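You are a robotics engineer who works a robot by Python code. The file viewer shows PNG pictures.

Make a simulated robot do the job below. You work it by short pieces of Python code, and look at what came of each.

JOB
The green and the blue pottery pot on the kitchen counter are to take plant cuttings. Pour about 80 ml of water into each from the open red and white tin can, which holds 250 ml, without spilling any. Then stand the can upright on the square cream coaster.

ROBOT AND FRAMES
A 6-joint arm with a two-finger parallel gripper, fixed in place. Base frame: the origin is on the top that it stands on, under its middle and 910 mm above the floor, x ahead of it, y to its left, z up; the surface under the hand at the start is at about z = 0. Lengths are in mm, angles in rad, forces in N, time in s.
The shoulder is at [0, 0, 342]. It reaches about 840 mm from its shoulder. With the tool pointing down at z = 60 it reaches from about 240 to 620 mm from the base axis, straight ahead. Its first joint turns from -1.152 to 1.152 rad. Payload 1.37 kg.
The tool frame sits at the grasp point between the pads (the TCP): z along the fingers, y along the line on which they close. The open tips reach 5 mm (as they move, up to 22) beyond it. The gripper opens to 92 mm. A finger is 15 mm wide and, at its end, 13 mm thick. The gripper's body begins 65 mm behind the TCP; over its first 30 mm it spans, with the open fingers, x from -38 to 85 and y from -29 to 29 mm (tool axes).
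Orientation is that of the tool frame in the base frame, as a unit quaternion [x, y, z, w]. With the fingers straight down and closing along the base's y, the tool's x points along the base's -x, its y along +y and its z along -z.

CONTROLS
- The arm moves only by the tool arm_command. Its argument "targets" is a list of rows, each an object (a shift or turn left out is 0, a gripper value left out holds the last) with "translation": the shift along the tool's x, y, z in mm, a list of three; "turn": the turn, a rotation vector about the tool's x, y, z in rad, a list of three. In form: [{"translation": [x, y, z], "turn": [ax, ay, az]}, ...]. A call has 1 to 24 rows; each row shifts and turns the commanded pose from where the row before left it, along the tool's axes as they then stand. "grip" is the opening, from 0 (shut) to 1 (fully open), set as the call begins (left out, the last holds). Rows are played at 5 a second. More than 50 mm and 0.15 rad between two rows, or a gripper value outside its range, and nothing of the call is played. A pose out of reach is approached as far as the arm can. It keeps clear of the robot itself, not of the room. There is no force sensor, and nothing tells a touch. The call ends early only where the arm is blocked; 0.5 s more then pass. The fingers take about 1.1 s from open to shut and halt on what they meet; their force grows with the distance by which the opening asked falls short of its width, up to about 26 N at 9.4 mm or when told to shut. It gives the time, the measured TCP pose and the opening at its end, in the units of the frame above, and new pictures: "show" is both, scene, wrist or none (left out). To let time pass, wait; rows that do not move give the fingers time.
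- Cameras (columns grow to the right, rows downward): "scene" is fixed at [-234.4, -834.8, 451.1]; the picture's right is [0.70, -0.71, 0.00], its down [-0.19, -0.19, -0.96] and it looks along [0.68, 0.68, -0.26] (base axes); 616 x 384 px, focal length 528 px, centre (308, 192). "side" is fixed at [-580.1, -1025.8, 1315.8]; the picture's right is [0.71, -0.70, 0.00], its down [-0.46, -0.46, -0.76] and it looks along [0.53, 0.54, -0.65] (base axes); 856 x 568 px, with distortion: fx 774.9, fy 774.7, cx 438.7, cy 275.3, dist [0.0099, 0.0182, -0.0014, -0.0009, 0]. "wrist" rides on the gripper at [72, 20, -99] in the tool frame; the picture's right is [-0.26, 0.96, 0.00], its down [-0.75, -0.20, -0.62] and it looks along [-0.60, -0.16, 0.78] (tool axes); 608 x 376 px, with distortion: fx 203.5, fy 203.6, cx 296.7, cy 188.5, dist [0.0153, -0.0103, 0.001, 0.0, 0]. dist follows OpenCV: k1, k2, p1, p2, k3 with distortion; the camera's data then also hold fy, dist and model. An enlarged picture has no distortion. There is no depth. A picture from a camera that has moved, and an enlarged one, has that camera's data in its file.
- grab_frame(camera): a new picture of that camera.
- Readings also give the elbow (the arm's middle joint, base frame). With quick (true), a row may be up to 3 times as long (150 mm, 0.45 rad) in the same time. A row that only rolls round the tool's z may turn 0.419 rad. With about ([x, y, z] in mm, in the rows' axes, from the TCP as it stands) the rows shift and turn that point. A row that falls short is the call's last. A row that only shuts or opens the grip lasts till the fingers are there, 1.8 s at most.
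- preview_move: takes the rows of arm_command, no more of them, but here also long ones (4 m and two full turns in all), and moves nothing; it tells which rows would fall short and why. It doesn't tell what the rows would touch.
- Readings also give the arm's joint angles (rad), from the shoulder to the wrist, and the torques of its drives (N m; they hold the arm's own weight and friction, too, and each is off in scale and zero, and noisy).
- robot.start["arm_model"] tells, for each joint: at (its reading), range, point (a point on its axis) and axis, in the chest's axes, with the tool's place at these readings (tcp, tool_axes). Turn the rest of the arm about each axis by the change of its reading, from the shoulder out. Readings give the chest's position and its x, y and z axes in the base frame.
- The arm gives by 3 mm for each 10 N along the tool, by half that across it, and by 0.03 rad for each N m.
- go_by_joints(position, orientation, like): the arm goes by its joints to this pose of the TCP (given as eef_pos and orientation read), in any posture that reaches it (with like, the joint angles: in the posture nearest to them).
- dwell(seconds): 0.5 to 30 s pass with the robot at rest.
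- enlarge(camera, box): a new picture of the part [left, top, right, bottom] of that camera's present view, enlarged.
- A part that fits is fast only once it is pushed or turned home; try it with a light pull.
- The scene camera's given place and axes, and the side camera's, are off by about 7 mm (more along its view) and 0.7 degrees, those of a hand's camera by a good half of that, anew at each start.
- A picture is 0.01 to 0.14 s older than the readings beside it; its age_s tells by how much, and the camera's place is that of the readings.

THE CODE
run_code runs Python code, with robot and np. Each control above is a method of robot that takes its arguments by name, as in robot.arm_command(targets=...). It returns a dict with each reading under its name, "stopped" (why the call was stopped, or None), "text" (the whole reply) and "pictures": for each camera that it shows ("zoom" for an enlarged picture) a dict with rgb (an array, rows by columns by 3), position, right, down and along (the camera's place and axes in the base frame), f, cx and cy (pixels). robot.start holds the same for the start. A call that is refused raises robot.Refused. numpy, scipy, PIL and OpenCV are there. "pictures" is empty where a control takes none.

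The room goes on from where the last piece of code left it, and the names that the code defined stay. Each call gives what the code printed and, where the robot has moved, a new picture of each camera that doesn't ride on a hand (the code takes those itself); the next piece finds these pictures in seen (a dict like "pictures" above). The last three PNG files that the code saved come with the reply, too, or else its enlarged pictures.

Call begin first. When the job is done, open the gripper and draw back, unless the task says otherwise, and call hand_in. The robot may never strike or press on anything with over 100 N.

Request:
begin()

```text
The code runs in /workdir/runs/start0.
t: 0.0
eef_pos: [341.3, -135.3, 328.2]
orientation: [-0.001, 1.0, -0.001, 0.0]
opening: 92.1
joint angles: [0.379, 0.284, 0.0, 1.972, 0.0, 0.885, -0.379]
joint torques: [0.0, -7.96, -0.47, -2.82, 0.13, -0.03, -0.07]
elbow: [124.2, -48.9, 675.0]
chest position: [0.2, 0.4, 341.9]
chest axes: [[1.0, 0.0, 0.0], [0.0, 1.0, 0.0], [0.0, 0.0, 1.0]]
at 0 s; pictures: scene, side
```

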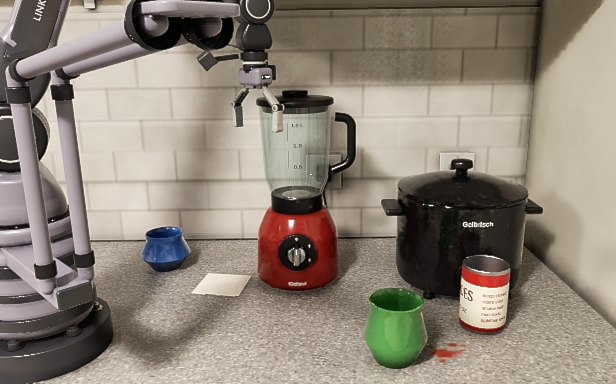

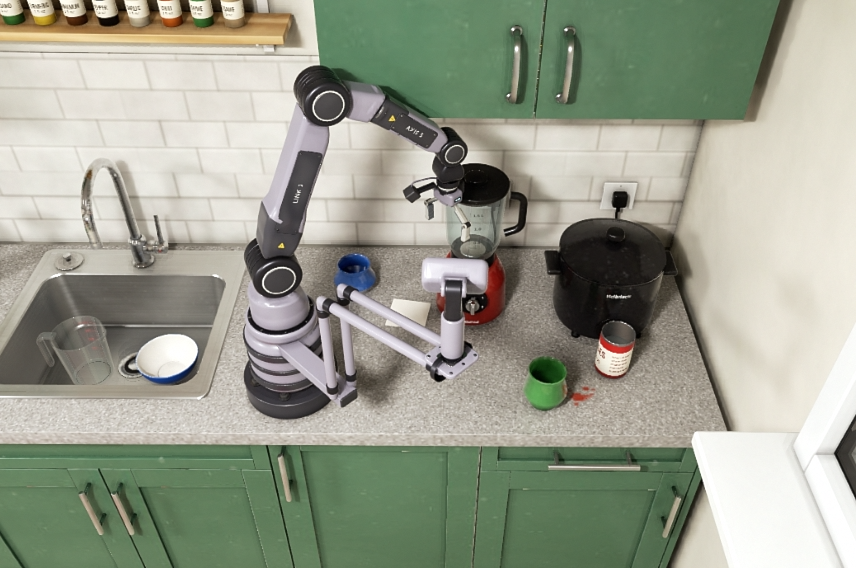

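```python
import json
s=robot.start
for k,v in s.items():
    if k!='pictures': print(k, v)
for k,v in s['pictures'].items():
    print(k,{a:b for a,b in v.items() if a!='rgb'})
r=robot.grab_frame(camera='wrist')
print(r['text'])
from PIL import Image
Image.fromarray(r['pictures']['wrist']['rgb']).save('w.png')
print({a:b for a,b in r['pictures']['wrist'].items() if a!='rgb'})
z=robot.enlarge(camera='scene',box=[340,230,540,384])
Image.fromarray(z['pictures']['zoom']['rgb']).save('z1.png')
print({a:b for a,b in z['pictures']['zoom'].items() if a!='rgb'}, z['pictures']['zoom']['rgb'].shape)
z=robot.enlarge(camera='side',box=[490,300,670,430])
Image.fromarray(z['pictures']['zoom']['rgb']).save('z2.png')
```

```text
stopped None
text t: 0.0
eef_pos: [341.3, -135.3, 328.2]
orientation: [-0.001, 1.0, -0.001, 0.0]
opening: 92.1
joint angles: [0.379, 0.284, 0.0, 1.972, 0.0, 0.885, -0.379]
joint torques: [0.0, -7.96, -0.47, -2.82, 0.13, -0.03, -0.07]
elbow: [124.2, -48.9, 675.0]
chest position: [0.2, 0.4, 341.9]
chest axes: [[1.0, 0.0, 0.0], [0.0, 1.0, 0.0], [0.0, 0.0, 1.0]]
t 0.0
eef_pos [341.3, -135.3, 328.2]
orientation [-0.001, 1.0, -0.001, 0.0]
opening 92.1
joint angles [0.379, 0.284, 0.0, 1.972, 0.0, 0.885, -0.379]
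joint torques [0.0, -7.96, -0.47, -2.82, 0.13, -0.03, -0.07]
elbow [124.2, -48.9, 675.0]
chest position [0.2, 0.4, 341.9]
chest axes [[1.0, 0.0, 0.0], [0.0, 1.0, 0.0], [0.0, 0.0, 1.0]]
arm_model {'at': [0.37874, 0.28501, 0.0, 1.97222, -0.00035, 0.88453, -0.37821], 'range': [[-1.11701, 1.11701], [-1.46608, 2.05949], [0.0, 0.0], [0.03491, 2.56563], [-2.86234, 2.86234], [-2.00713, 2.00713], [-3.00197, 3.00197]], 'point': [[0.0, 0.0, -122.0], [0.0, 0.0, 0.0], [28.1, -11.2, 103.2], [120.8, -48.1, 335.4], [203.5, -81.0, 301.9], [341.2, -135.7, 180.5], [341.1, -135.7, 112.5]], 'axis': [[0.0, 0.0, -1.0], [0.3697, 0.9292, 0.0], [0.0, 0.0, 0.0], [0.3697, 0.9292, 0.0], [0.7187, -0.286, -0.6337], [0.3695, 0.9292, -0.0003], [-0.0002, -0.0002, -1.0]], 'slides': [False, False, False, False, False, False, False], 'tcp': [341.1, -135.8, -13.5], 'tool_axes': [[-1.0, 0.0003, 0.0002], [0.0003, 1.0, -0.0002], [-0.0002, -0.0002, -1.0]]}
scene {'position': array([-234.4, -834.8,  451.1]), 'right': array([ 0.7047, -0.7095,  0.    ]), 'down': array([-0.1876, -0.1863, -0.9644]), 'along': array([ 0.6843,  0.6796, -0.2644]), 'f': 527.5, 'cx': 308.0, 'cy': 192.0, 'age_s': 0.045}
wrist {'position': array([ 269.5, -116. ,  426.7]), 'right': array([ 2.616e-01,  9.652e-01, -7.000e-04]), 'down': array([ 0.754 , -0.204 ,  0.6244]), 'along': array([ 0.6026, -0.1638, -0.7811]), 'f': 203.5, 'cx': 296.7, 'cy': 188.5, 'fy': 203.6, 'dist': array([ 0.0153, -0.0103,  0.001 ,  0.    ,  0.    ]), 'model': 'radial', 'age_s': 0.03}
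side {'position': array([ -580.1, -1025.8,  1315.8]), 'right': array([ 0.7098, -0.7044,  0.    ]), 'down': array([-0.4585, -0.4619, -0.7592]), 'along': array([ 0.5348,  0.5389, -0.6508]), 'f': 774.9, 'cx': 438.7, 'cy': 275.3, 'fy': 774.7, 'dist': array([ 0.0099,  0.0182, -0.0014, -0.0009,  0.    ]), 'model': 'radial', 'age_s': 0.03}
taken
{'position': array([ 269.5, -116. ,  426.7]), 'right': array([ 2.616e-01,  9.652e-01, -7.000e-04]), 'down': array([ 0.754 , -0.204 ,  0.6244]), 'along': array([ 0.6026, -0.1638, -0.7811]), 'f': 203.5, 'cx': 296.7, 'cy': 188.5, 'fy': 203.6, 'dist': array([ 0.0153, -0.0103,  0.001 ,  0.    ,  0.    ]), 'model': 'radial', 'age_s': 0.03}
{'position': array([-234.4, -834.8,  451.1]), 'right': array([ 0.7047, -0.7095,  0.    ]), 'down': array([-0.1876, -0.1863, -0.9644]), 'along': array([ 0.6843,  0.6796, -0.2644]), 'f': 1315.4, 'cx': -21.1, 'cy': -94.8, 'age_s': 0.045} (384, 616, 3)
at 0 s; pictures: w.png, z1.png, z2.png
```

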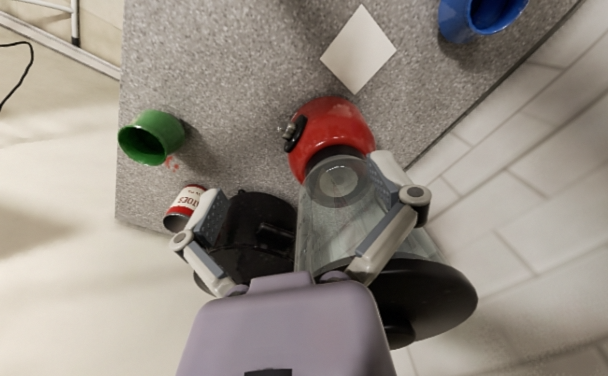

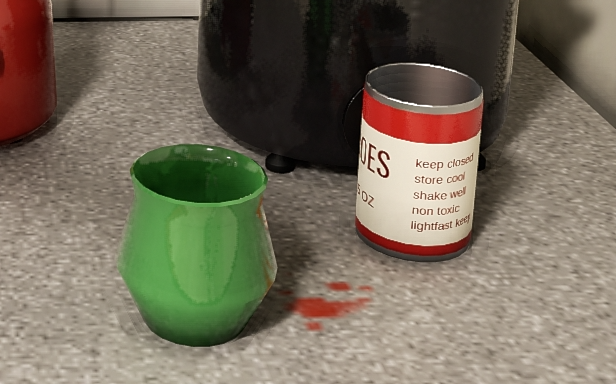

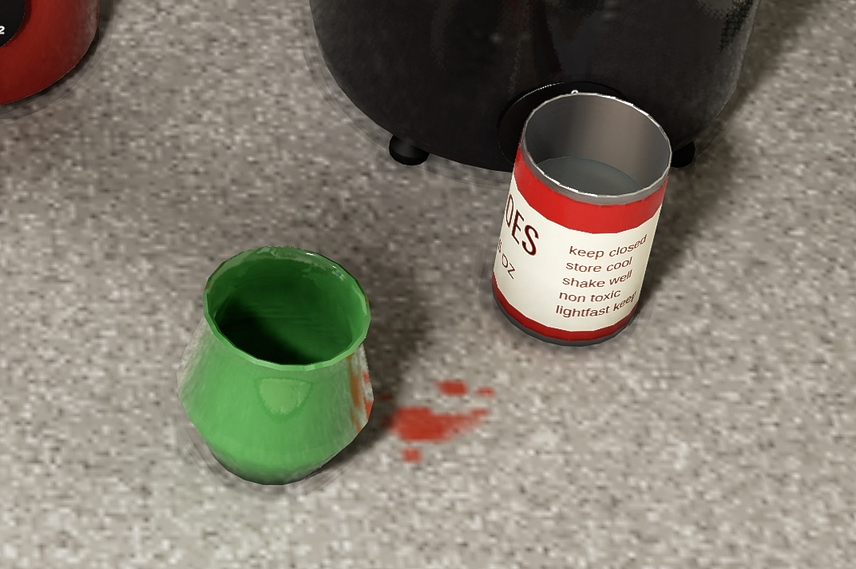

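```python
import cv2
from scipy.spatial.transform import Rotation as Rot
np.set_printoptions(precision=3,suppress=True)
def cam(p): return {a:b for a,b in p.items() if a!='rgb'}
def ray(c,u,v):
    fx=c['f'];fy=c.get('fy',fx)
    if c.get('dist') is not None:
        K=np.array([[fx,0,c['cx']],[0,fy,c['cy']],[0,0,1]])
        x,y=cv2.undistortPoints(np.array([[[u,v]]],float),K,np.array(c['dist'],float))[0,0]
    else: x=(u-c['cx'])/fx;y=(v-c['cy'])/fy
    d=np.array(c['along'])+x*np.array(c['right'])+y*np.array(c['down'])
    return np.array(c['position'],float),d/np.linalg.norm(d)
def onz(c,u,v,z=0):
    o,d=ray(c,u,v); return o+d*(z-o[2])/d[2]
def proj(c,P):
    P=np.atleast_2d(P)-np.array(c['position'])
    X=np.stack([P@np.array(c['right']),P@np.array(c['down']),P@np.array(c['along'])],1)
    x=X[:,0]/X[:,2];y=X[:,1]/X[:,2]
    if c.get('dist') is not None:
        k1,k2,p1,p2,k3=c['dist'];r2=x*x+y*y;f=1+k1*r2+k2*r2**2+k3*r2**3
        x,y=x*f+2*p1*x*y+p2*(r2+2*x*x),y*f+p1*(r2+2*y*y)+2*p2*x*y
    return np.stack([c['f']*x+c['cx'],c.get('fy',c['f'])*y+c['cy']],1)
def tri(*obs):
    A=np.zeros((3,3));b=np.zeros(3);rs=[]
    for c,u,v in obs:
        o,d=ray(c,u,v);M=np.eye(3)-np.outer(d,d);A+=M;b+=M@o;rs.append((o,M))
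    P=np.linalg.solve(A,b)
    return P,[round(float(np.linalg.norm(M@(P-o))),1) for o,M in rs]
def zoom(camera,box,name=None):
    p=robot.enlarge(camera=camera,box=box)['pictures']['zoom']
    if name: Image.fromarray(p['rgb']).save(name)
    return p
SC=cam(s['pictures']['scene']);SD=cam(s['pictures']['side']);W0=cam(r['pictures']['wrist'])
print('can rim',tri((SC,485.5,264),(SD,618,333),(W0,177,222)))
print('green rim',tri((SC,396,299),(SD,547,370),(W0,141,146)))
print('blue rim',tri((SC,164,233),(SD,353,262),(W0,497,8)))
print('coaster',tri((SC,221,285),(SD,408,314),(W0,358,49)))
print('blender lid',tri((SC,295,99),(SD,482,183)))
print('cooker knob',tri((SC,461,163),(SD,616,235)))
print('mast a',tri((SC,45,270),(SD,331,392)))
print('mast b',tri((SC,18,72),(SD,324,304)))
print('mast c',tri((SC,62,72),(SD,343,292)))
print('mast d',tri((SC,150,25),(SD,440,368)))
print('mast e',tri((SC,210,28),(SD,465,352)))
z1=zoom('scene',[130,210,270,310],'z1.png')
z2=zoom('side',[310,235,450,340],'z2.png')
z3=zoom('side',[230,220,530,430],'z3.png')
```

```text
can rim (array([ 537.153, -464.452,  116.164]), [13.7, 16.2, 5.0])
green rim (array([ 358.4  , -416.344,  101.912]), [14.3, 15.3, 4.0])
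blue rim (array([322.577, 171.779,  60.29 ]), [6.5, 23.0, 17.1])
coaster (array([332.422, -14.18 ,   0.481]), [14.3, 21.1, 9.0])
blender lid (array([499.687, -71.718, 352.535]), [1.7, 1.7])
cooker knob (array([ 704.491, -319.69 ,  229.639]), [8.4, 8.4])
mast a (array([ -39.789, -191.881,  190.798]), [0.5, 0.5])
mast b (array([ -40.769, -205.49 ,  426.071]), [1.5, 1.5])
mast c (array([   4.602, -202.584,  424.021]), [0.2, 0.2])
mast d (array([ -30.637, -473.284,  466.952]), [1.2, 1.2])
mast e (array([  19.693, -475.969,  466.019]), [1.3, 1.3])
at 0 s; pictures: z1.png, z2.png, z3.png
```

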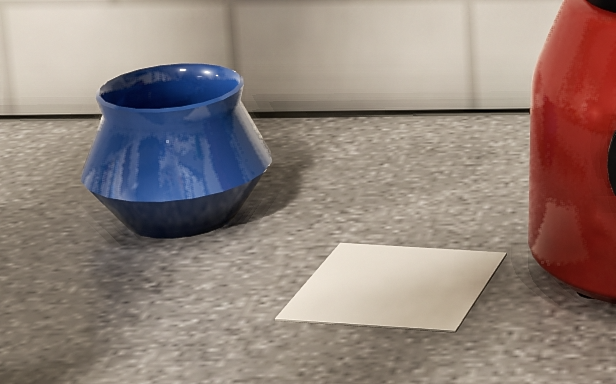

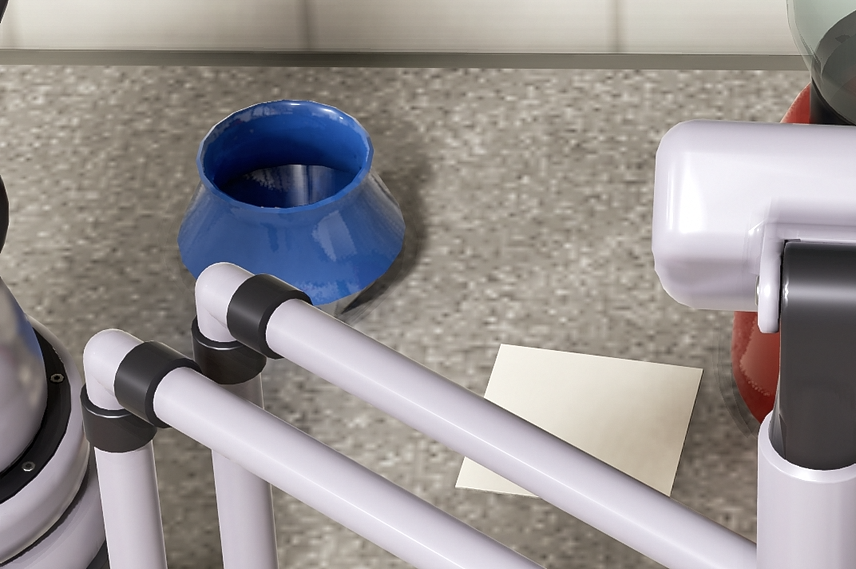

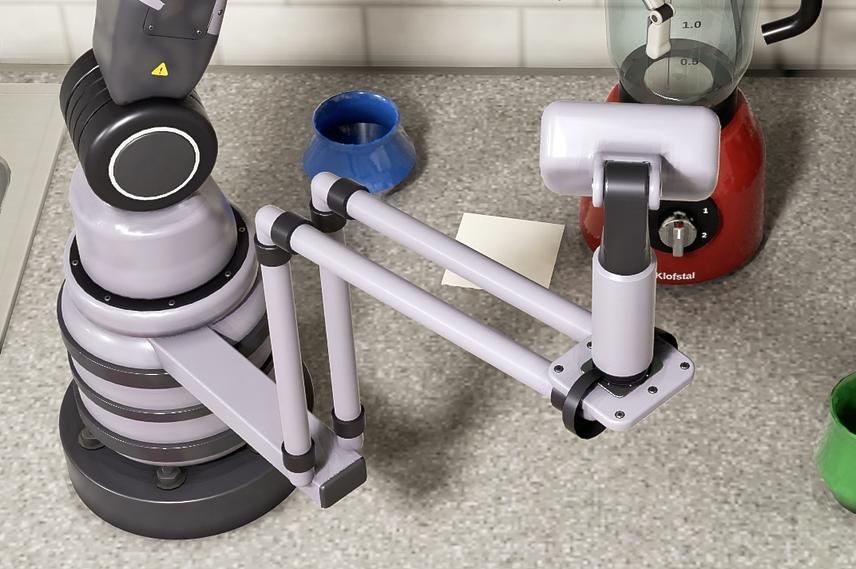

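```python
for n,c,pts in [('side back edge',SD,[(10,243),(200,245),(400,247),(540,248),(668,249)]),('scene back',SC,[(100,240),(220,239),(370,237),(525,235)]),('side front',SD,[(10,432),(300,433),(690,434)]),('side right',SD,[(680,290),(725,425)])]:
    for u,v in pts:
        P=onz(c,u,v,0);print(n,P,'n',(P[0]+P[1])*.7071,'t',(P[0]-P[1])*.7071)
def onn(c,u,v,d):
    o,dd=ray(c,u,v);n=np.array([.7071,.7071,0]);return o+dd*(d-o@n)/(dd@n)
for d in (450,480,510):
    print(d,'scene cabinet/wall line',onn(SC,400,8,d),onn(SC,535,6,d))
for d in (100,130,160,190,220):
    print(d,'cab front bottom',onn(SD,745,120,d),onn(SD,540,118,d),'left edge',onn(SD,320,60,d))
z1=zoom('side',[260,0,560,200],'z1.png')
z2=zoom('scene',[0,0,308,192],'z2.png')
z3=zoom('scene',[308,0,616,192],'z3.png')
```

```text
side back edge [-233.163  981.106    0.   ] n 528.8705417633425 t -858.6091290759347
side back edge [128.233 612.241   0.   ] n 523.5893266451742 t -342.24207766005185
side back edge [509.799 222.125   0.   ] n 517.5433288106988 t 203.41407175617016
side back edge [777.182 -49.443   0.   ] n 514.584337375863 t 584.506309931438
side back edge [1020.135 -297.233    0.   ] n 511.1634677023071 t 931.5110711913516
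scene back [264.354 372.399   0.   ] n 450.2479679565622 t -76.39917580174819
scene back [473.839 171.323   0.   ] n 456.19431223341115 t 213.90876040124655
scene back [742.987 -79.674   0.   ] n 469.0286813368121 t 581.703523329222
scene back [1026.658 -344.867   -0.   ] n 482.0943672775618 t 969.8047842989865
side front [-494.575  337.732    0.   ] n -110.90344399122479 t -588.5246370519021
side front [-66.177 -93.124   0.   ] n -112.64206568732276 t 19.053924424664647
side front [ 514.752 -673.543    0.   ] n -112.28101653995816 t 840.2436037047449
side right [ 897.313 -411.149    0.   ] n 343.76635784874964 t 925.2131019180537
side right [ 588.42  -713.089    0.   ] n -88.1535103984389 t 920.2970788103606
450 scene cabinet/wall line [ 762.183 -125.781  533.323] [ 968.807 -332.405  537.488]
480 scene cabinet/wall line [ 786.973 -108.144  535.368] [ 998.737 -319.908  539.637]
510 scene cabinet/wall line [811.763 -90.507 537.414] [1028.667 -307.411  541.786]
100 cab front bottom [ 677.174 -535.752  623.337] [ 418.253 -276.83   627.339] left edge [148.126  -6.703 736.352]
130 cab front bottom [ 707.702 -523.853  606.523] [ 442.494 -258.645  610.623] left edge [165.808  18.042 722.282]
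160 cab front bottom [ 738.23  -511.954  589.709] [ 466.735 -240.459  593.906] left edge [183.49   42.786 708.213]
190 cab front bottom [ 768.758 -500.055  572.895] [ 490.976 -222.273  577.19 ] left edge [201.172  67.531 694.143]
220 cab front bottom [ 799.286 -488.156  556.082] [ 515.217 -204.087  560.473] left edge [218.854  92.276 680.074]
at 0 s; pictures: z1.png, z2.png, z3.png
```

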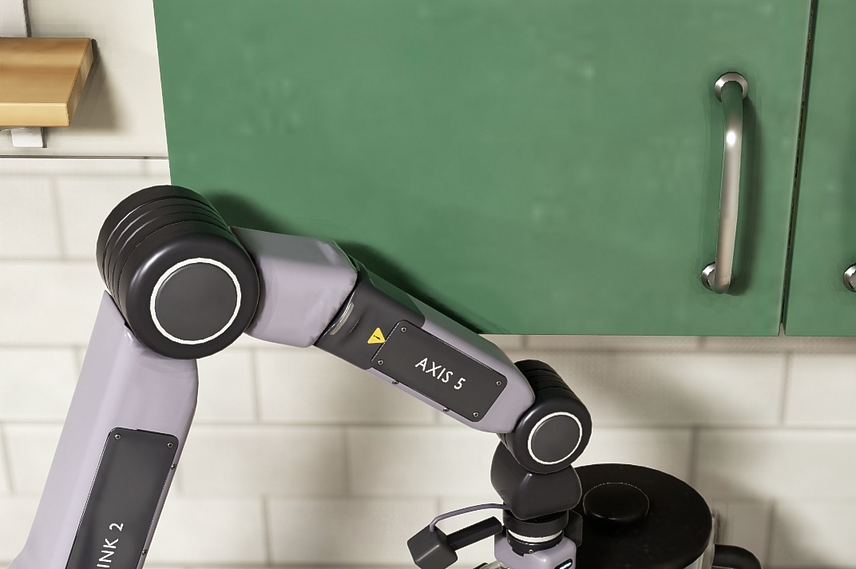

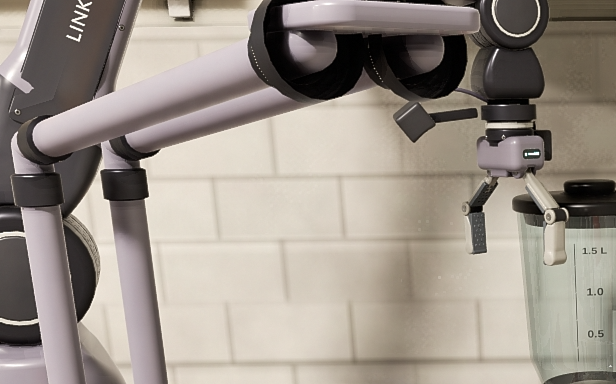

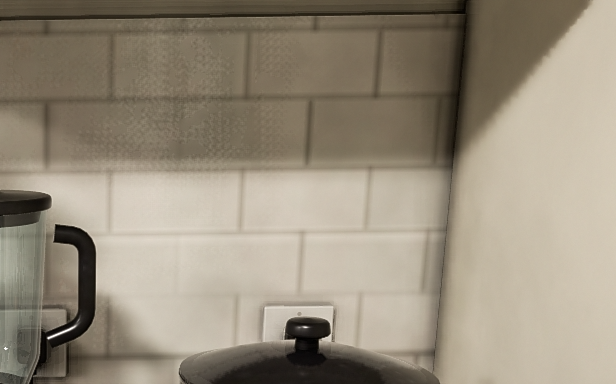

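```python
from scipy.optimize import least_squares
AM=s['arm_model'];Q0=np.array(AM['at']);CH=np.array([0,0,342.])
PT=np.array(AM['point'])+CH;AX=np.array(AM['axis']);RG=np.array(AM['range'])
AXn=[a/np.linalg.norm(a) if np.linalg.norm(a)>0 else a for a in AX]
T0p=np.array(AM['tcp'])+CH;T0R=Rot.from_matrix(np.array(AM['tool_axes']).T).as_matrix()
def rv(v): return cv2.Rodrigues(np.array(v,float))[0]
def lg(R): return Rot.from_matrix(R).as_rotvec()
def fk(q,full=False):
    R=np.eye(3);t=np.zeros(3);Ts=[]
    for i in range(7):
        if i!=2:
            Ri=rv(AXn[i]*(q[i]-Q0[i]));t=t+R@(PT[i]-Ri@PT[i]);R=R@Ri
        Ts.append((R.copy(),t.copy()))
    if full: return R@T0p+t,R@T0R,Ts
    return R@T0p+t,R@T0R
IDX=[0,1,3,4,5,6]
def ik(p,R,q0,it=40):
    q=np.array(q0,float).copy()
    for k in range(it):
        pp,RR,Ts=fk(q,True)
        e=np.r_[(p-pp)/200,lg(R@RR.T)]
        if np.linalg.norm(e)<1e-5: break
        J=[]
        for i in IDX:
            a=Ts[i][0]@AXn[i];o=Ts[i][0]@PT[i]+Ts[i][1]
            J.append(np.r_[np.cross(a,pp-o)/200,a])
        J=np.array(J).T
        dq=np.linalg.solve(J.T@J+1e-5*np.eye(6),J.T@e)
        m=np.abs(dq).max()
        if m>0.3:dq*=0.3/m
        q[IDX]+=dq
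    return q,np.linalg.norm(e)
def margin(q): return min(min(q[i]-RG[i,0],RG[i,1]-q[i]) for i in IDX)
ST={}
def upd(r):
    if 'eef_pos' in r:
        ST['p']=np.array(r['eef_pos'],float);ST['R']=Rot.from_quat(r['orientation']).as_matrix();ST['q']=np.array(r['joint angles'],float);ST['r']=r
    return r
upd(s)
CMD={'p':ST['p'].copy(),'R':ST['R'].copy()}
def toolR(yaw,pitch,camtop=True):
    # yaw: heading of the fingers (deg), pitch: below horizontal (deg)
    y=np.radians(yaw);f=np.radians(pitch)
    z=np.array([np.cos(y)*np.cos(f),np.sin(y)*np.cos(f),-np.sin(f)])
    up=np.array([np.cos(y)*np.sin(f),np.sin(y)*np.sin(f),np.cos(f)])
    x=up if camtop else -up
    return np.stack([x,np.cross(z,x),z],1)
def interp(p0,R0,p1,R1,vs=25,ws=0.08,smooth=True,nmin=1):
    w=lg(R0.T@R1);k=1.5 if smooth else 1
    n=max(nmin,int(np.ceil(k*max(np.linalg.norm(p1-p0)/vs,np.linalg.norm(w)/ws))))
    out=[]
    for i in range(1,n+1):
        u=i/n
        if smooth:u=3*u*u-2*u**3
        out.append((p0+(p1-p0)*u,R0@rv(w*u)))
    return out
def rows_of(poses,p,R):
    rows=[]
    for p1,R1 in poses:
        rows.append({'translation':[float(x) for x in R.T@(p1-p)],'turn':[float(x) for x in lg(R.T@R1)]});p,R=p1,R1
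    return rows
def play(poses,show=None,grip=None):
    for i in range(0,len(poses),24):
        ch=poses[i:i+24];kw={}
        if grip is not None: kw['grip']=grip
        if show and i+24>=len(poses): kw['show']=show
        r=upd(robot.arm_command(targets=rows_of(ch,CMD['p'],CMD['R']),**kw))
        CMD['p'],CMD['R']=ch[-1][0].copy(),ch[-1][1].copy()
        if r['stopped']: print('STOPPED',r['text']);raise RuntimeError('stopped')
    return r
def status():
    print('t',ST['r']['t'],'p',ST['p'],'err',ST['p']-CMD['p'],'rot err deg',np.degrees(lg(ST['R']@CMD['R'].T)),'q',ST['q'],'open',ST['r']['opening'])
def qpath(poses,q):
    out=[]
    for p,R in poses:
        q,e=ik(p,R,q);out.append((q,e))
    return out
print(fk(ST['q']))
p1=np.array([290,-300,300.]);R1=toolR(-46,90,False)
ps=interp(CMD['p'],CMD['R'],p1,R1)
for q,e in qpath(ps,ST['q'])[::3]: print(q,e)
print(robot.preview_move(targets=rows_of(ps,CMD['p'],CMD['R']))['text'])
```

```text
(array([ 341.083, -135.839,  328.923]), array([[-1.   , -0.   ,  0.001],
       [-0.   ,  1.   , -0.   ],
       [-0.001, -0.   , -1.   ]]))
[ 0.382  0.286  0.     1.973 -0.002  0.882 -0.373] 4.365421601141503e-10
[ 0.449  0.299  0.     1.97  -0.002  0.872 -0.324] 1.7444579498080525e-07
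[ 0.563  0.331  0.     1.949 -0.001  0.861 -0.236] 8.460048054236293e-07
[ 0.68   0.379  0.     1.904 -0.001  0.859 -0.131] 1.0082256132340185e-06
[ 0.768  0.425  0.     1.851 -0.     0.866 -0.039] 2.7446803604067613e-07
[ 0.802  0.447  0.     1.824 -0.     0.871  0.001] 5.769843921431435e-10
every row is in reach
at 0 s; pictures: scene, side
```

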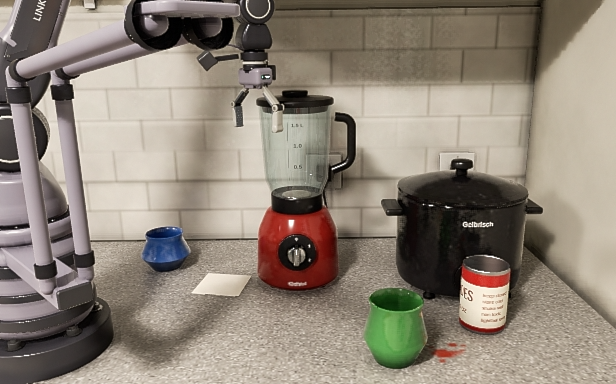

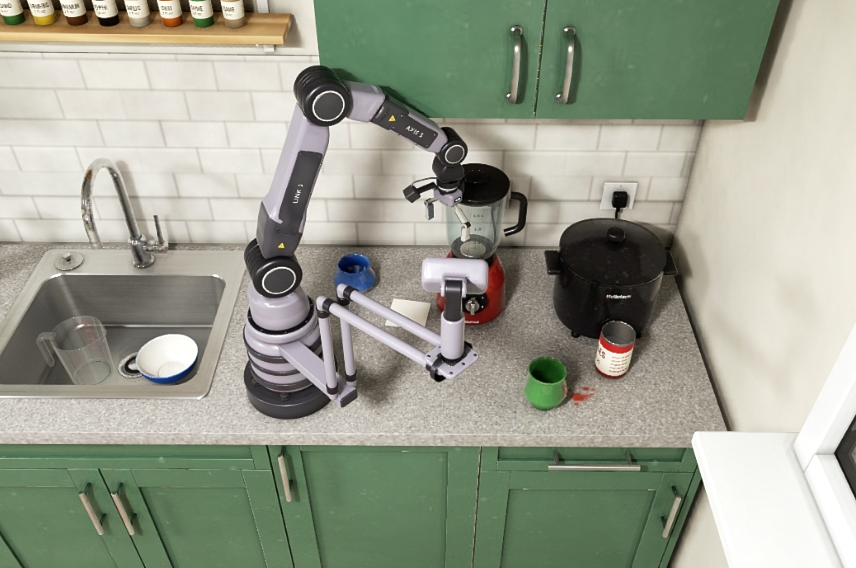

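```python
import pickle
SHOTS={}
def snap(name,cams=('wrist',)):
    for c in cams:
        rr=robot.grab_frame(camera=c);p=rr['pictures'][c]
        SHOTS[name+'_'+c]=dict(p,tp=ST['p'].copy(),tR=ST['R'].copy(),q=ST['q'].copy())
    return SHOTS[name+'_'+cams[0]]
def save(p,name,k=1):
    im=Image.fromarray(p['rgb'] if isinstance(p,dict) else p)
    if k!=1: im=im.resize((int(im.width*k),int(im.height*k)),Image.BICUBIC)
    im.save(name)
snap('v0',('wrist','scene','side'))
play(ps);status()
p=snap('v1',('wrist','scene','side'));save(p,'w.png',2)
```

```text
t 3.6 p [ 288.6 -300.6  299.8] err [-1.4 -0.6 -0.2] rot err deg [ 0.     0.    -0.051] q [ 0.806  0.445  0.     1.826  0.002  0.871 -0.002] open 92.1
at 4 s; pictures: scene, side, w.png
```

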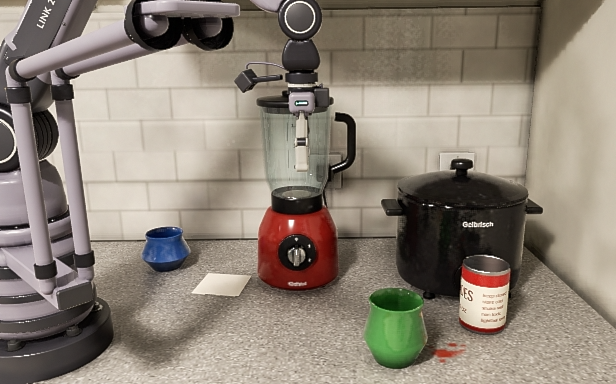

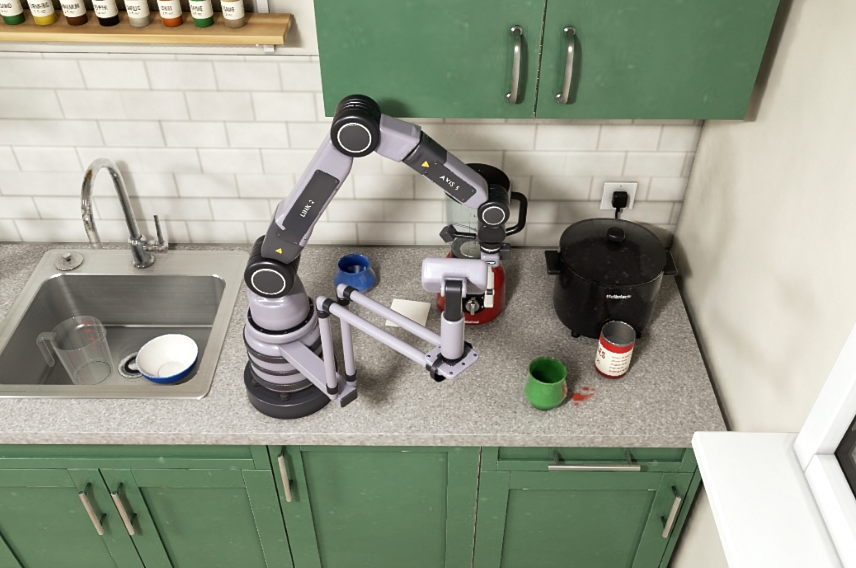

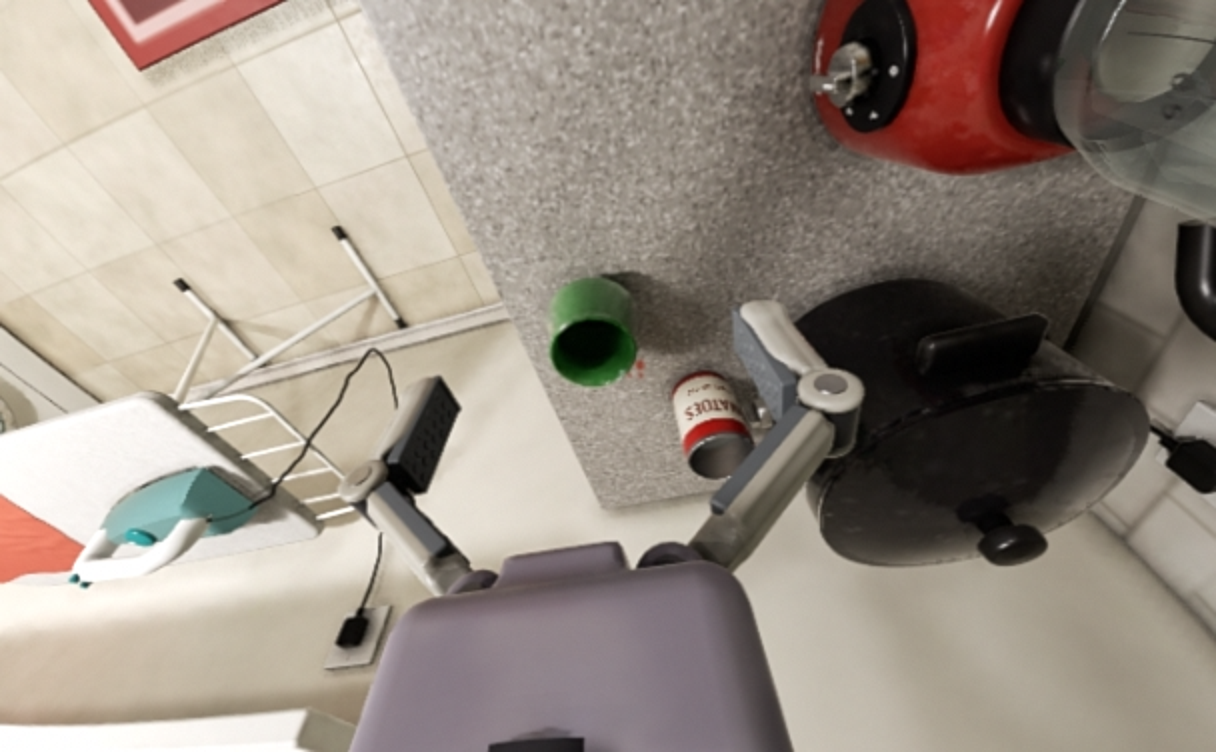

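```python
def go(p,R,vs=30,ws=0.1,show=None,grip=None,chk=True):
    ps=interp(CMD['p'],CMD['R'],np.array(p,float),R,vs,ws)
    qs=qpath(ps,ST['q'])
    m=min(margin(q) for q,e in qs);e=max(e for q,e in qs)
    if m<0.02 or e>1e-3: 
        print('bad path',m,e,qs[-1][0]);raise RuntimeError('path')
    if chk and 'clear' in globals():
        pass
    r=play(ps,show,grip);status();return r
go([380,-380,200],toolR(-45,90,False));p=snap('v2',('wrist','scene','side'));save(p,'a.png',2)
go([400,-420,220],toolR(45,90,False));p=snap('v3',('wrist','scene','side'));save(p,'b.png',2)
go([420,-420,240],toolR(115,90,False));p=snap('v4',('wrist','scene','side'));save(p,'c.png',2)
```

```text
t 5.6 p [ 379.  -380.9  200.4] err [-1.  -0.9  0.4] rot err deg [ 0.343  0.23  -0.178] q [ 0.789  0.89   0.     1.346  0.     0.913 -0.002] open 92.1
t 10.6 p [ 398.7 -419.5  219.3] err [-1.3  0.5 -0.7] rot err deg [-0.168 -0.194 -0.078] q [ 0.812  0.981  0.     1.066  0.     1.091 -1.597] open 92.1
t 14.6 p [ 418.5 -419.5  239.4] err [-1.5  0.5 -0.6] rot err deg [-0.   -0.   -0.25] q [ 0.787  1.012  0.     0.923 -0.002  1.208 -2.787] open 92.1
at 15 s; pictures: scene, side, a.png, b.png, c.png
```

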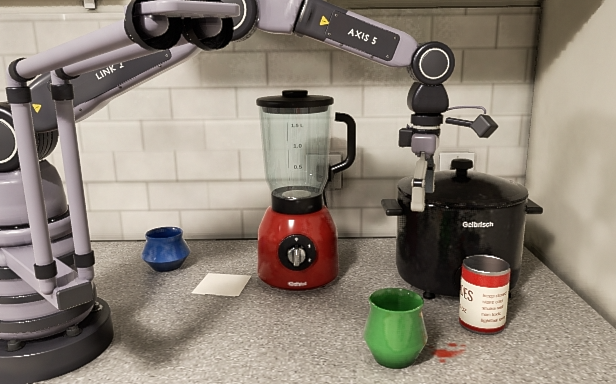

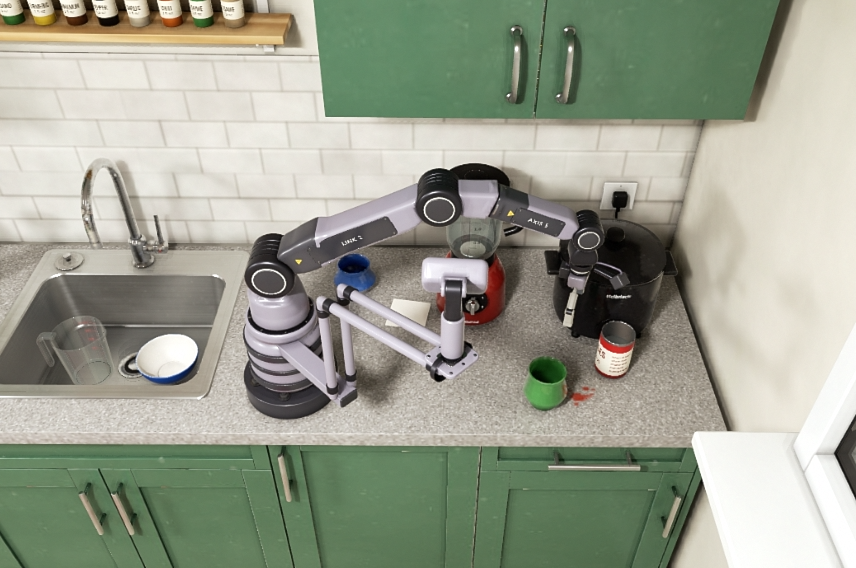

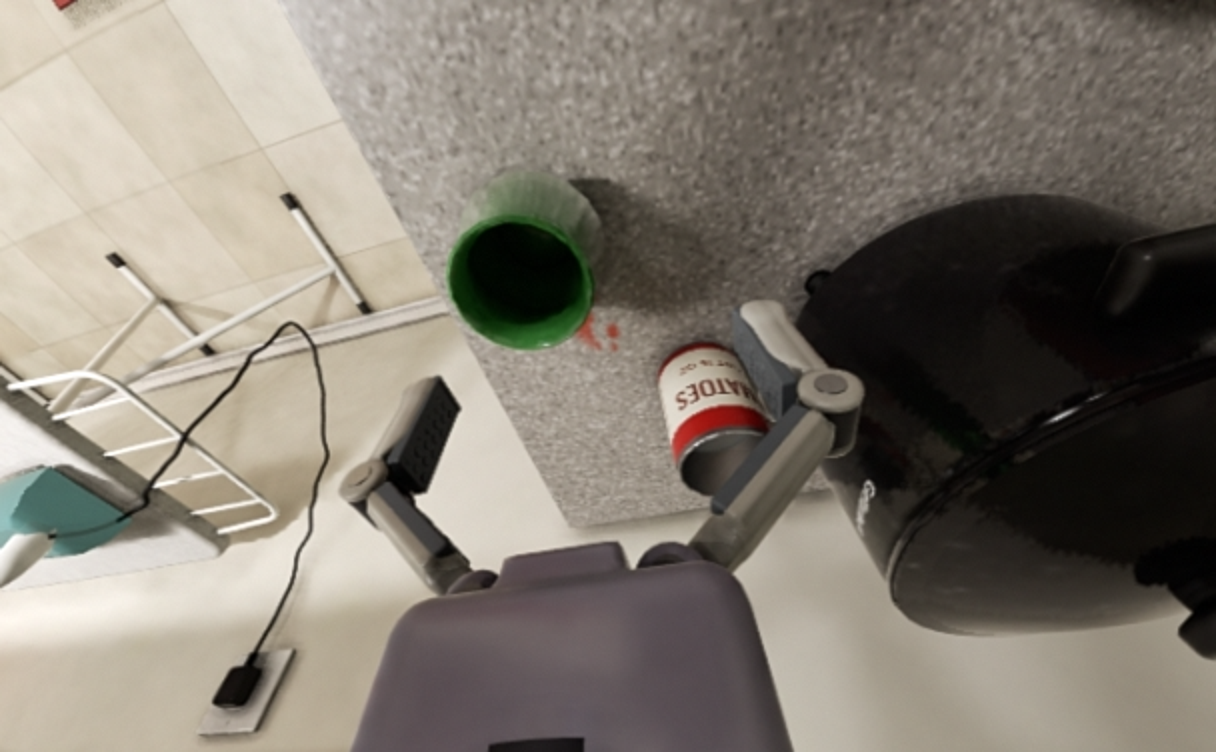

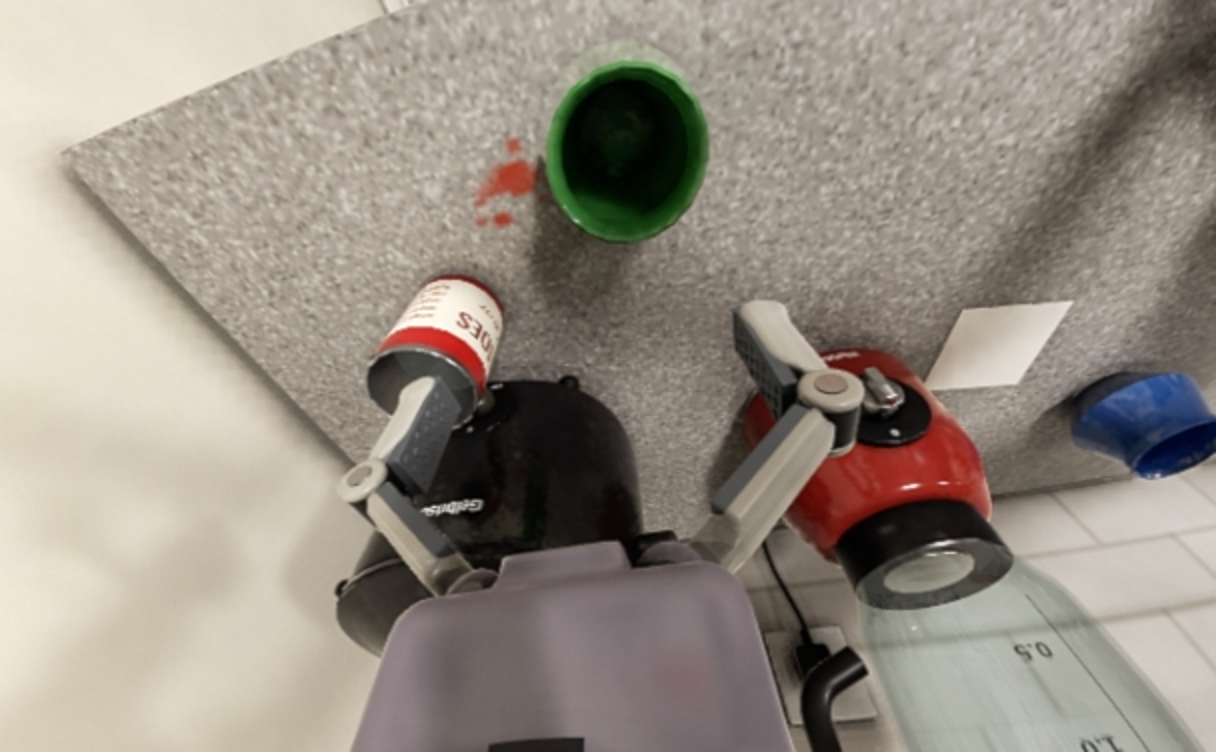

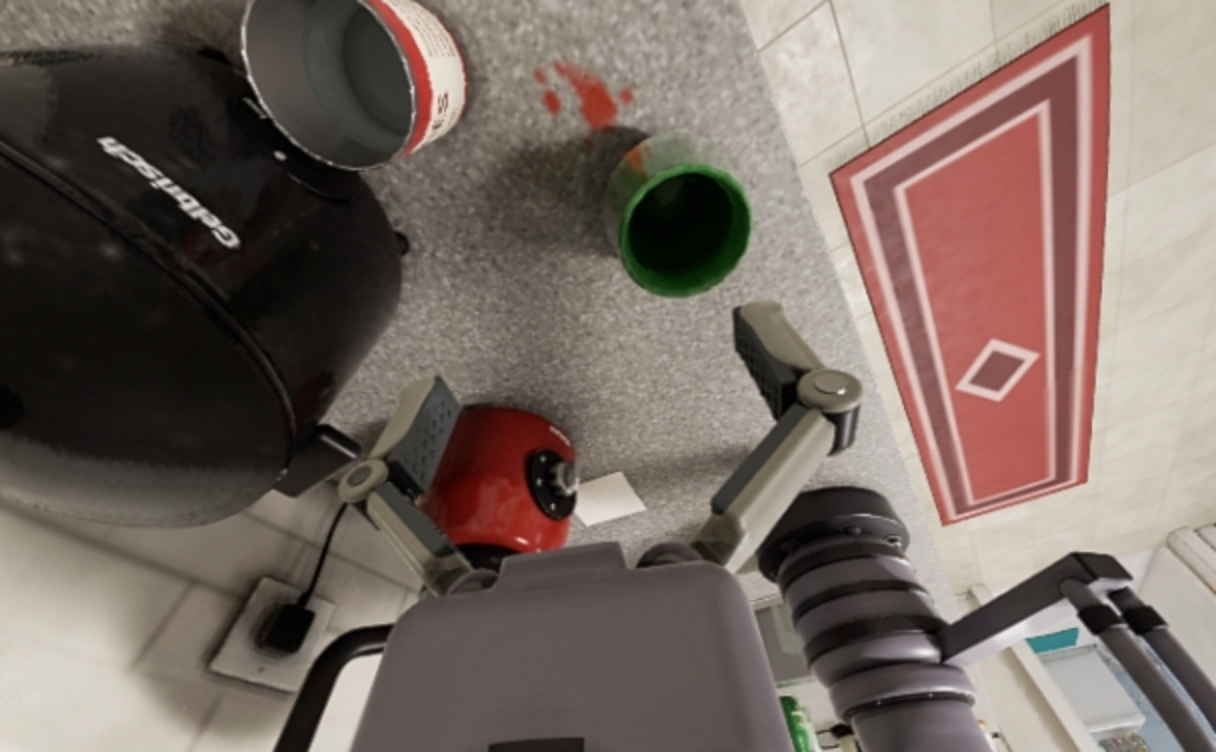

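```python
def iks(p,R):
    out=[]
    az=-np.arctan2(p[1],p[0])
    for j5,j6,j7 in [(0,.8,0),(0,-.8,0),(1.5,1,1.5),(1.5,1,-1.5),(-1.5,1,1.5),(-1.5,1,-1.5),(1.5,-1,1.5),(-1.5,-1,-1.5),(1.5,-1,-1.5),(-1.5,-1,1.5),(0,.8,2.8),(0,.8,-2.8)]:
        q,e=ik(np.array(p,float),R,[np.clip(az,-1,1),0.9,0,1.5,j5,j6,j7],80)
        q[[4,5,6]]=(q[[4,5,6]]+np.pi)%(2*np.pi)-np.pi
        if e<1e-4 and margin(q)>0 and not any(np.abs(q-o).max()<0.01 for o in out): out.append(q)
    return out
for yaw in (-70,-60,-50,-45,-35,-25,-15):
  for pit in (20,35,50):
    print(yaw,pit,*iks([535,-465,70],toolR(yaw,pit)))
print(iks([500,-460,225],toolR(-65,65)))
```

```text
-70 20 [ 0.556  1.491  0.     0.99  -2.143  0.762 -0.58 ] [ 0.556  1.491  0.     0.991  0.998 -0.762  2.562]
-70 35 [ 0.581  1.423  0.     0.959 -1.735  0.519 -0.978] [ 0.581  1.423  0.     0.96   1.405 -0.519  2.165]
-70 50 [ 0.615  1.428  0.     0.785 -0.89   0.491 -1.826] [ 0.615  1.427  0.     0.787  2.25  -0.49   1.318]
-60 20 [ 0.605  1.45   0.     1.11  -2.485  0.719 -0.365] [ 0.606  1.45   0.     1.11   0.656 -0.719  2.777]
-60 35 [ 0.623  1.384  0.     1.066 -2.126  0.408 -0.723] [ 0.623  1.384  0.     1.067  1.015 -0.408  2.419]
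-60 50 [ 0.647  1.387  0.     0.888 -0.894  0.327 -1.96 ] [ 0.647  1.386  0.     0.889  2.245 -0.326  1.183]
-50 20 [ 0.662  1.429  0.     1.175 -2.831  0.701 -0.167] [ 0.662  1.428  0.     1.176  0.31  -0.701  2.975]
-50 35 [ 0.67   1.363  0.     1.126 -2.623  0.338 -0.377] [ 0.671  1.362  0.     1.126  0.518 -0.338  2.765]
-50 50 [ 0.682  1.365  0.     0.943 -0.705  0.189 -2.299] [ 0.682  1.365  0.     0.944  2.433 -0.188  0.846]
-45 20
-45 35 [ 0.696  1.358  0.     1.139  0.235 -0.321  2.97 ]
-45 50 [ 0.701  1.36   0.     0.956 -0.399  0.141 -2.682] [ 0.701  1.36   0.     0.957  2.741 -0.14   0.462]
-35 20
-35 35 [0.746 1.359 0.    1.135 2.791 0.327 0.255] [ 0.746  1.359  0.     1.135 -0.351 -0.326 -2.885]
-35 50 [0.738 1.362 0.    0.952 0.549 0.157 2.5  ] [ 0.738  1.361  0.     0.953 -2.592 -0.156 -0.642]
-25 20 [0.809 1.442 0.    1.135 2.589 0.711 0.304] [ 0.81   1.442  0.     1.134 -0.553 -0.711 -2.838]
-25 35 [0.794 1.376 0.    1.089 2.264 0.382 0.629] [ 0.794  1.376  0.     1.088 -0.878 -0.382 -2.511]
-25 50 [0.774 1.378 0.    0.909 0.871 0.282 2.028] [ 0.774  1.378  0.     0.909 -2.27  -0.282 -1.114]
-15 20 [0.861 1.477 0.    1.032 2.245 0.746 0.514] [ 0.861  1.476  0.     1.032 -0.897 -0.745 -2.627]
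-15 35 [0.838 1.409 0.    0.997 1.842 0.482 0.91 ] [ 0.838  1.409  0.     0.996 -1.3   -0.482 -2.231]
-15 50 [0.807 1.413 0.    0.822 0.9   0.44  1.856] [ 0.807  1.413  0.     0.823 -2.241 -0.439 -1.286]
[array([ 0.692,  1.093,  0.   ,  0.867, -0.255,  0.799, -2.556])]
at 15 s; pictures: none, as the robot has not moved
```

```python
go([490,-475,225],toolR(-65,65));p=snap('v5',('wrist','scene','side'));save(p,'a.png',2)
```

```text
t 16.5 p [ 489.6 -474.7  225.5] err [-0.4  0.3  0.5] rot err deg [ 0.342 -0.054 -0.287] q [ 0.724  1.105  0.     0.841 -0.23   0.808 -2.599] open 92.1
at 16 s; pictures: scene, side, a.png
```

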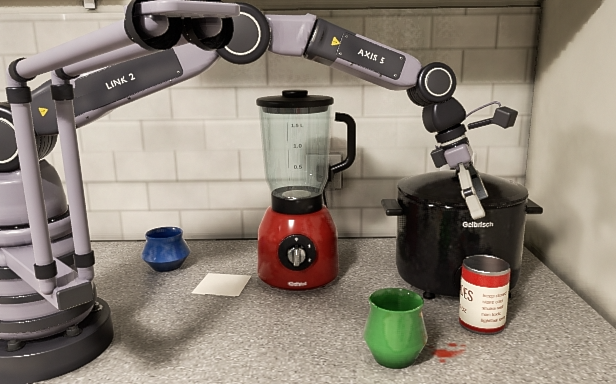

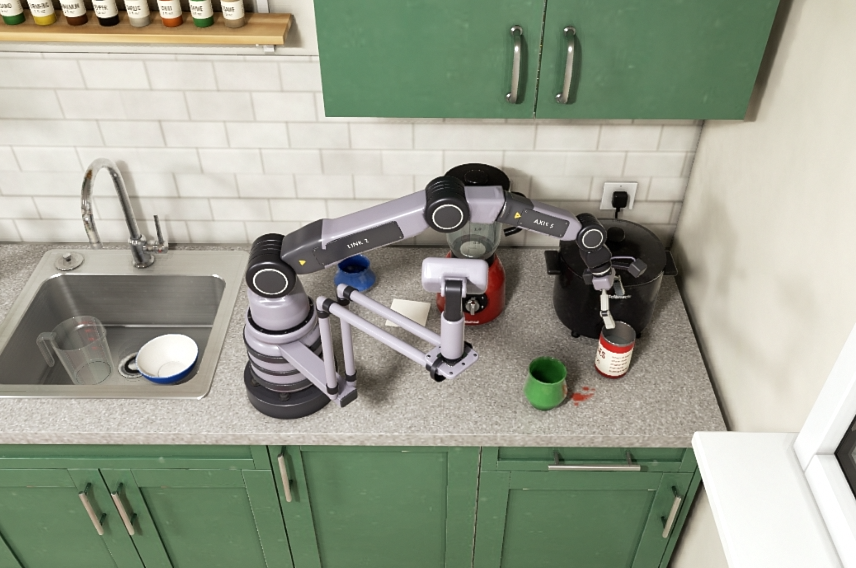

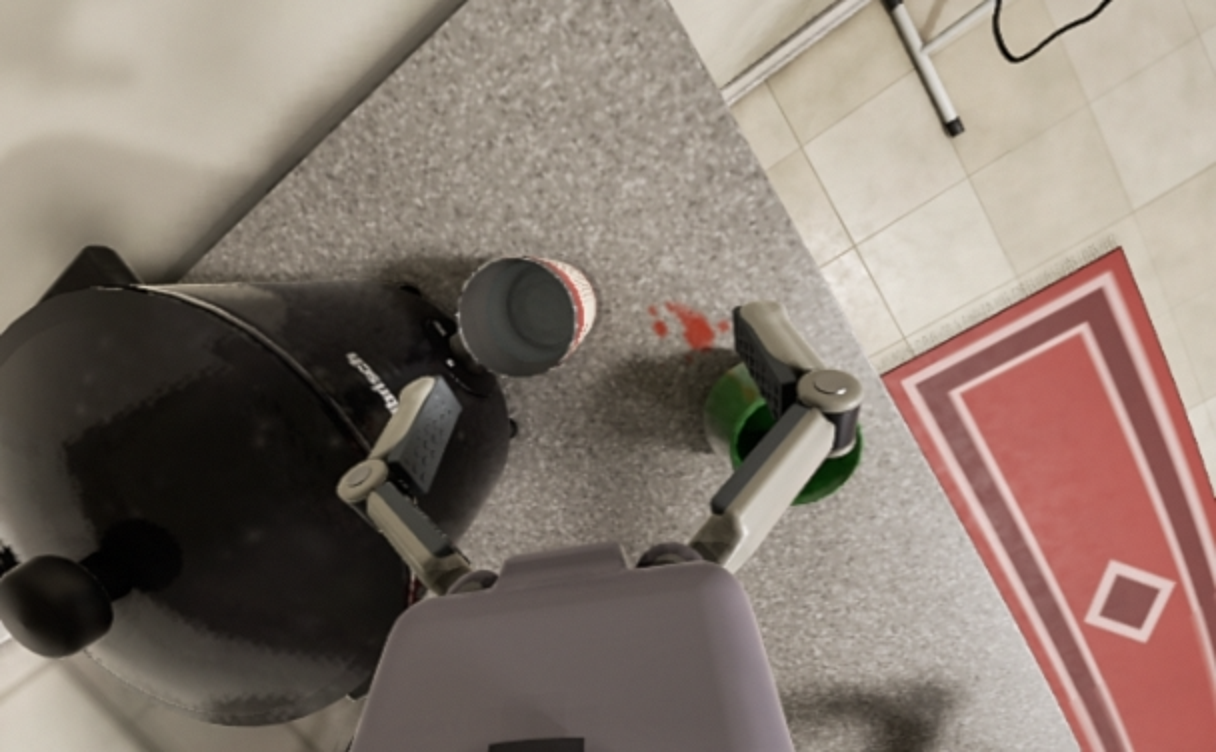

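```python
def zsnap(name,camera,box):
    p=zoom(camera,box);SHOTS[name+'_'+camera]=dict(p,tp=ST['p'].copy(),tR=ST['R'].copy(),q=ST['q'].copy());return SHOTS[name+'_'+camera]
save(zsnap('v5z','wrist',[190,110,330,210]),'a.png',2)
def ortho(p,x0,x1,y0,y1,res=1.0,z=0,c=None):
    c=c or p
    xs=np.arange(x0,x1,res);ys=np.arange(y1,y0,-res)
    X,Y=np.meshgrid(xs,ys);P=np.stack([X.ravel(),Y.ravel(),np.full(X.size,z)],1)
    uv=proj(c,P);dep=(P-c['position'])@c['along']
    rr=np.linalg.norm(P-c['position'],axis=1)
    uv[dep<0.4*rr]=-100
    m=uv.reshape(X.shape+(2,)).astype(np.float32)
    return cv2.remap(p['rgb'],m[...,0],m[...,1],cv2.INTER_CUBIC)
ims=[ortho(SHOTS[k],200,700,-650,-150,1.25) for k in ['v1_wrist','v2_wrist','v3_wrist','v4_wrist','v5_wrist','v5_side']]
save(np.vstack([np.hstack(ims[:3]),np.hstack(ims[3:])]),'b.png')
```

```text
at 16 s; pictures: a.png, b.png
```

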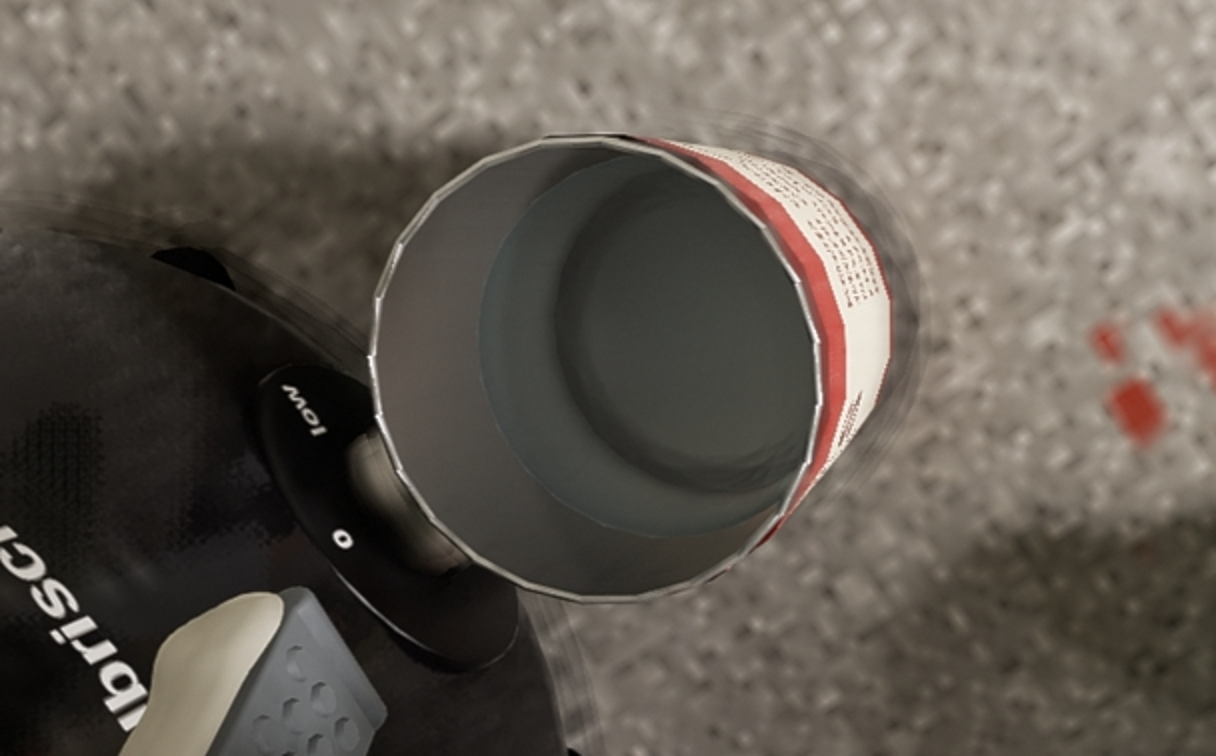

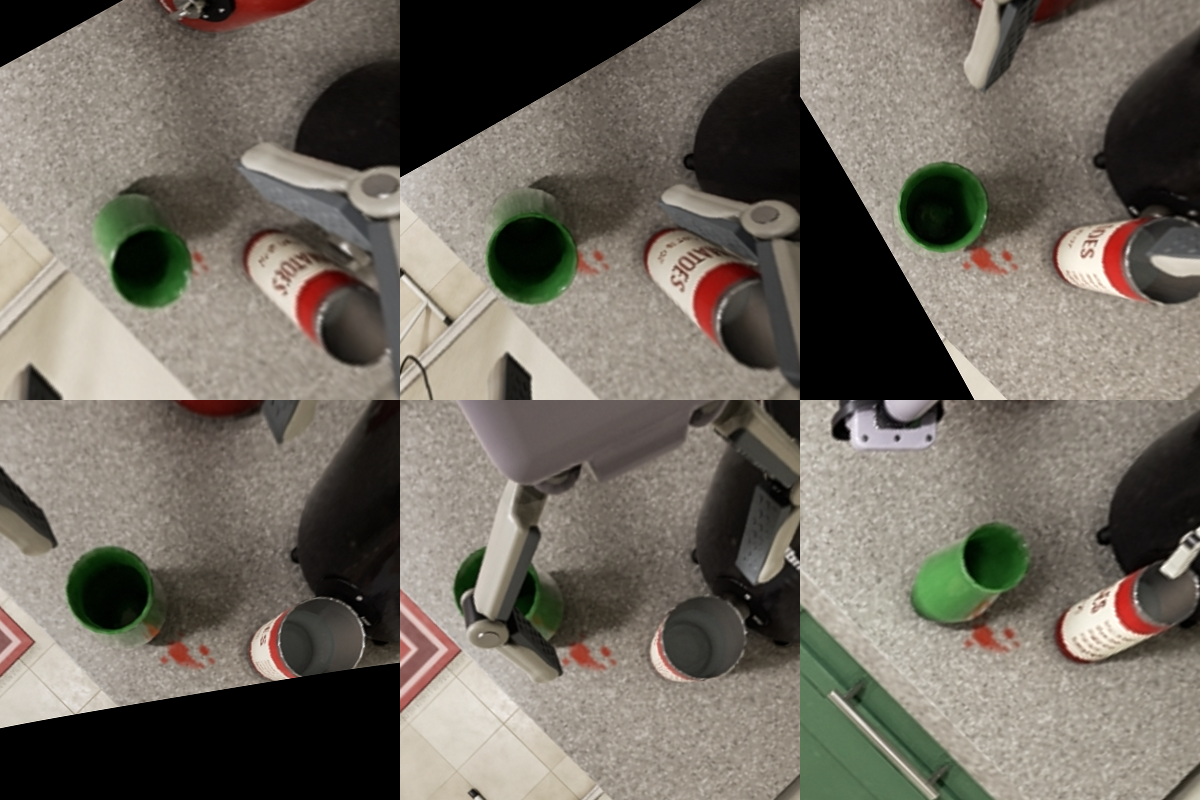

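```python
go([525,-440,255],toolR(-65,62));p=snap('v6',('wrist','scene','side'));save(p,'a.png',2)
print(p['position'])
save(zsnap('v6z','wrist',[230,100,370,200]),'b.png',2)
```

```text
t 17.5 p [ 523.7 -440.9  255.9] err [-1.3 -0.9  0.9] rot err deg [ 0.171 -0.28  -0.269] q [ 0.637  1.059  0.     0.848 -0.311  0.822 -2.473] open 92.1
[ 513.2 -465.9  375.1]
at 17 s; pictures: scene, side, a.png, b.png
```

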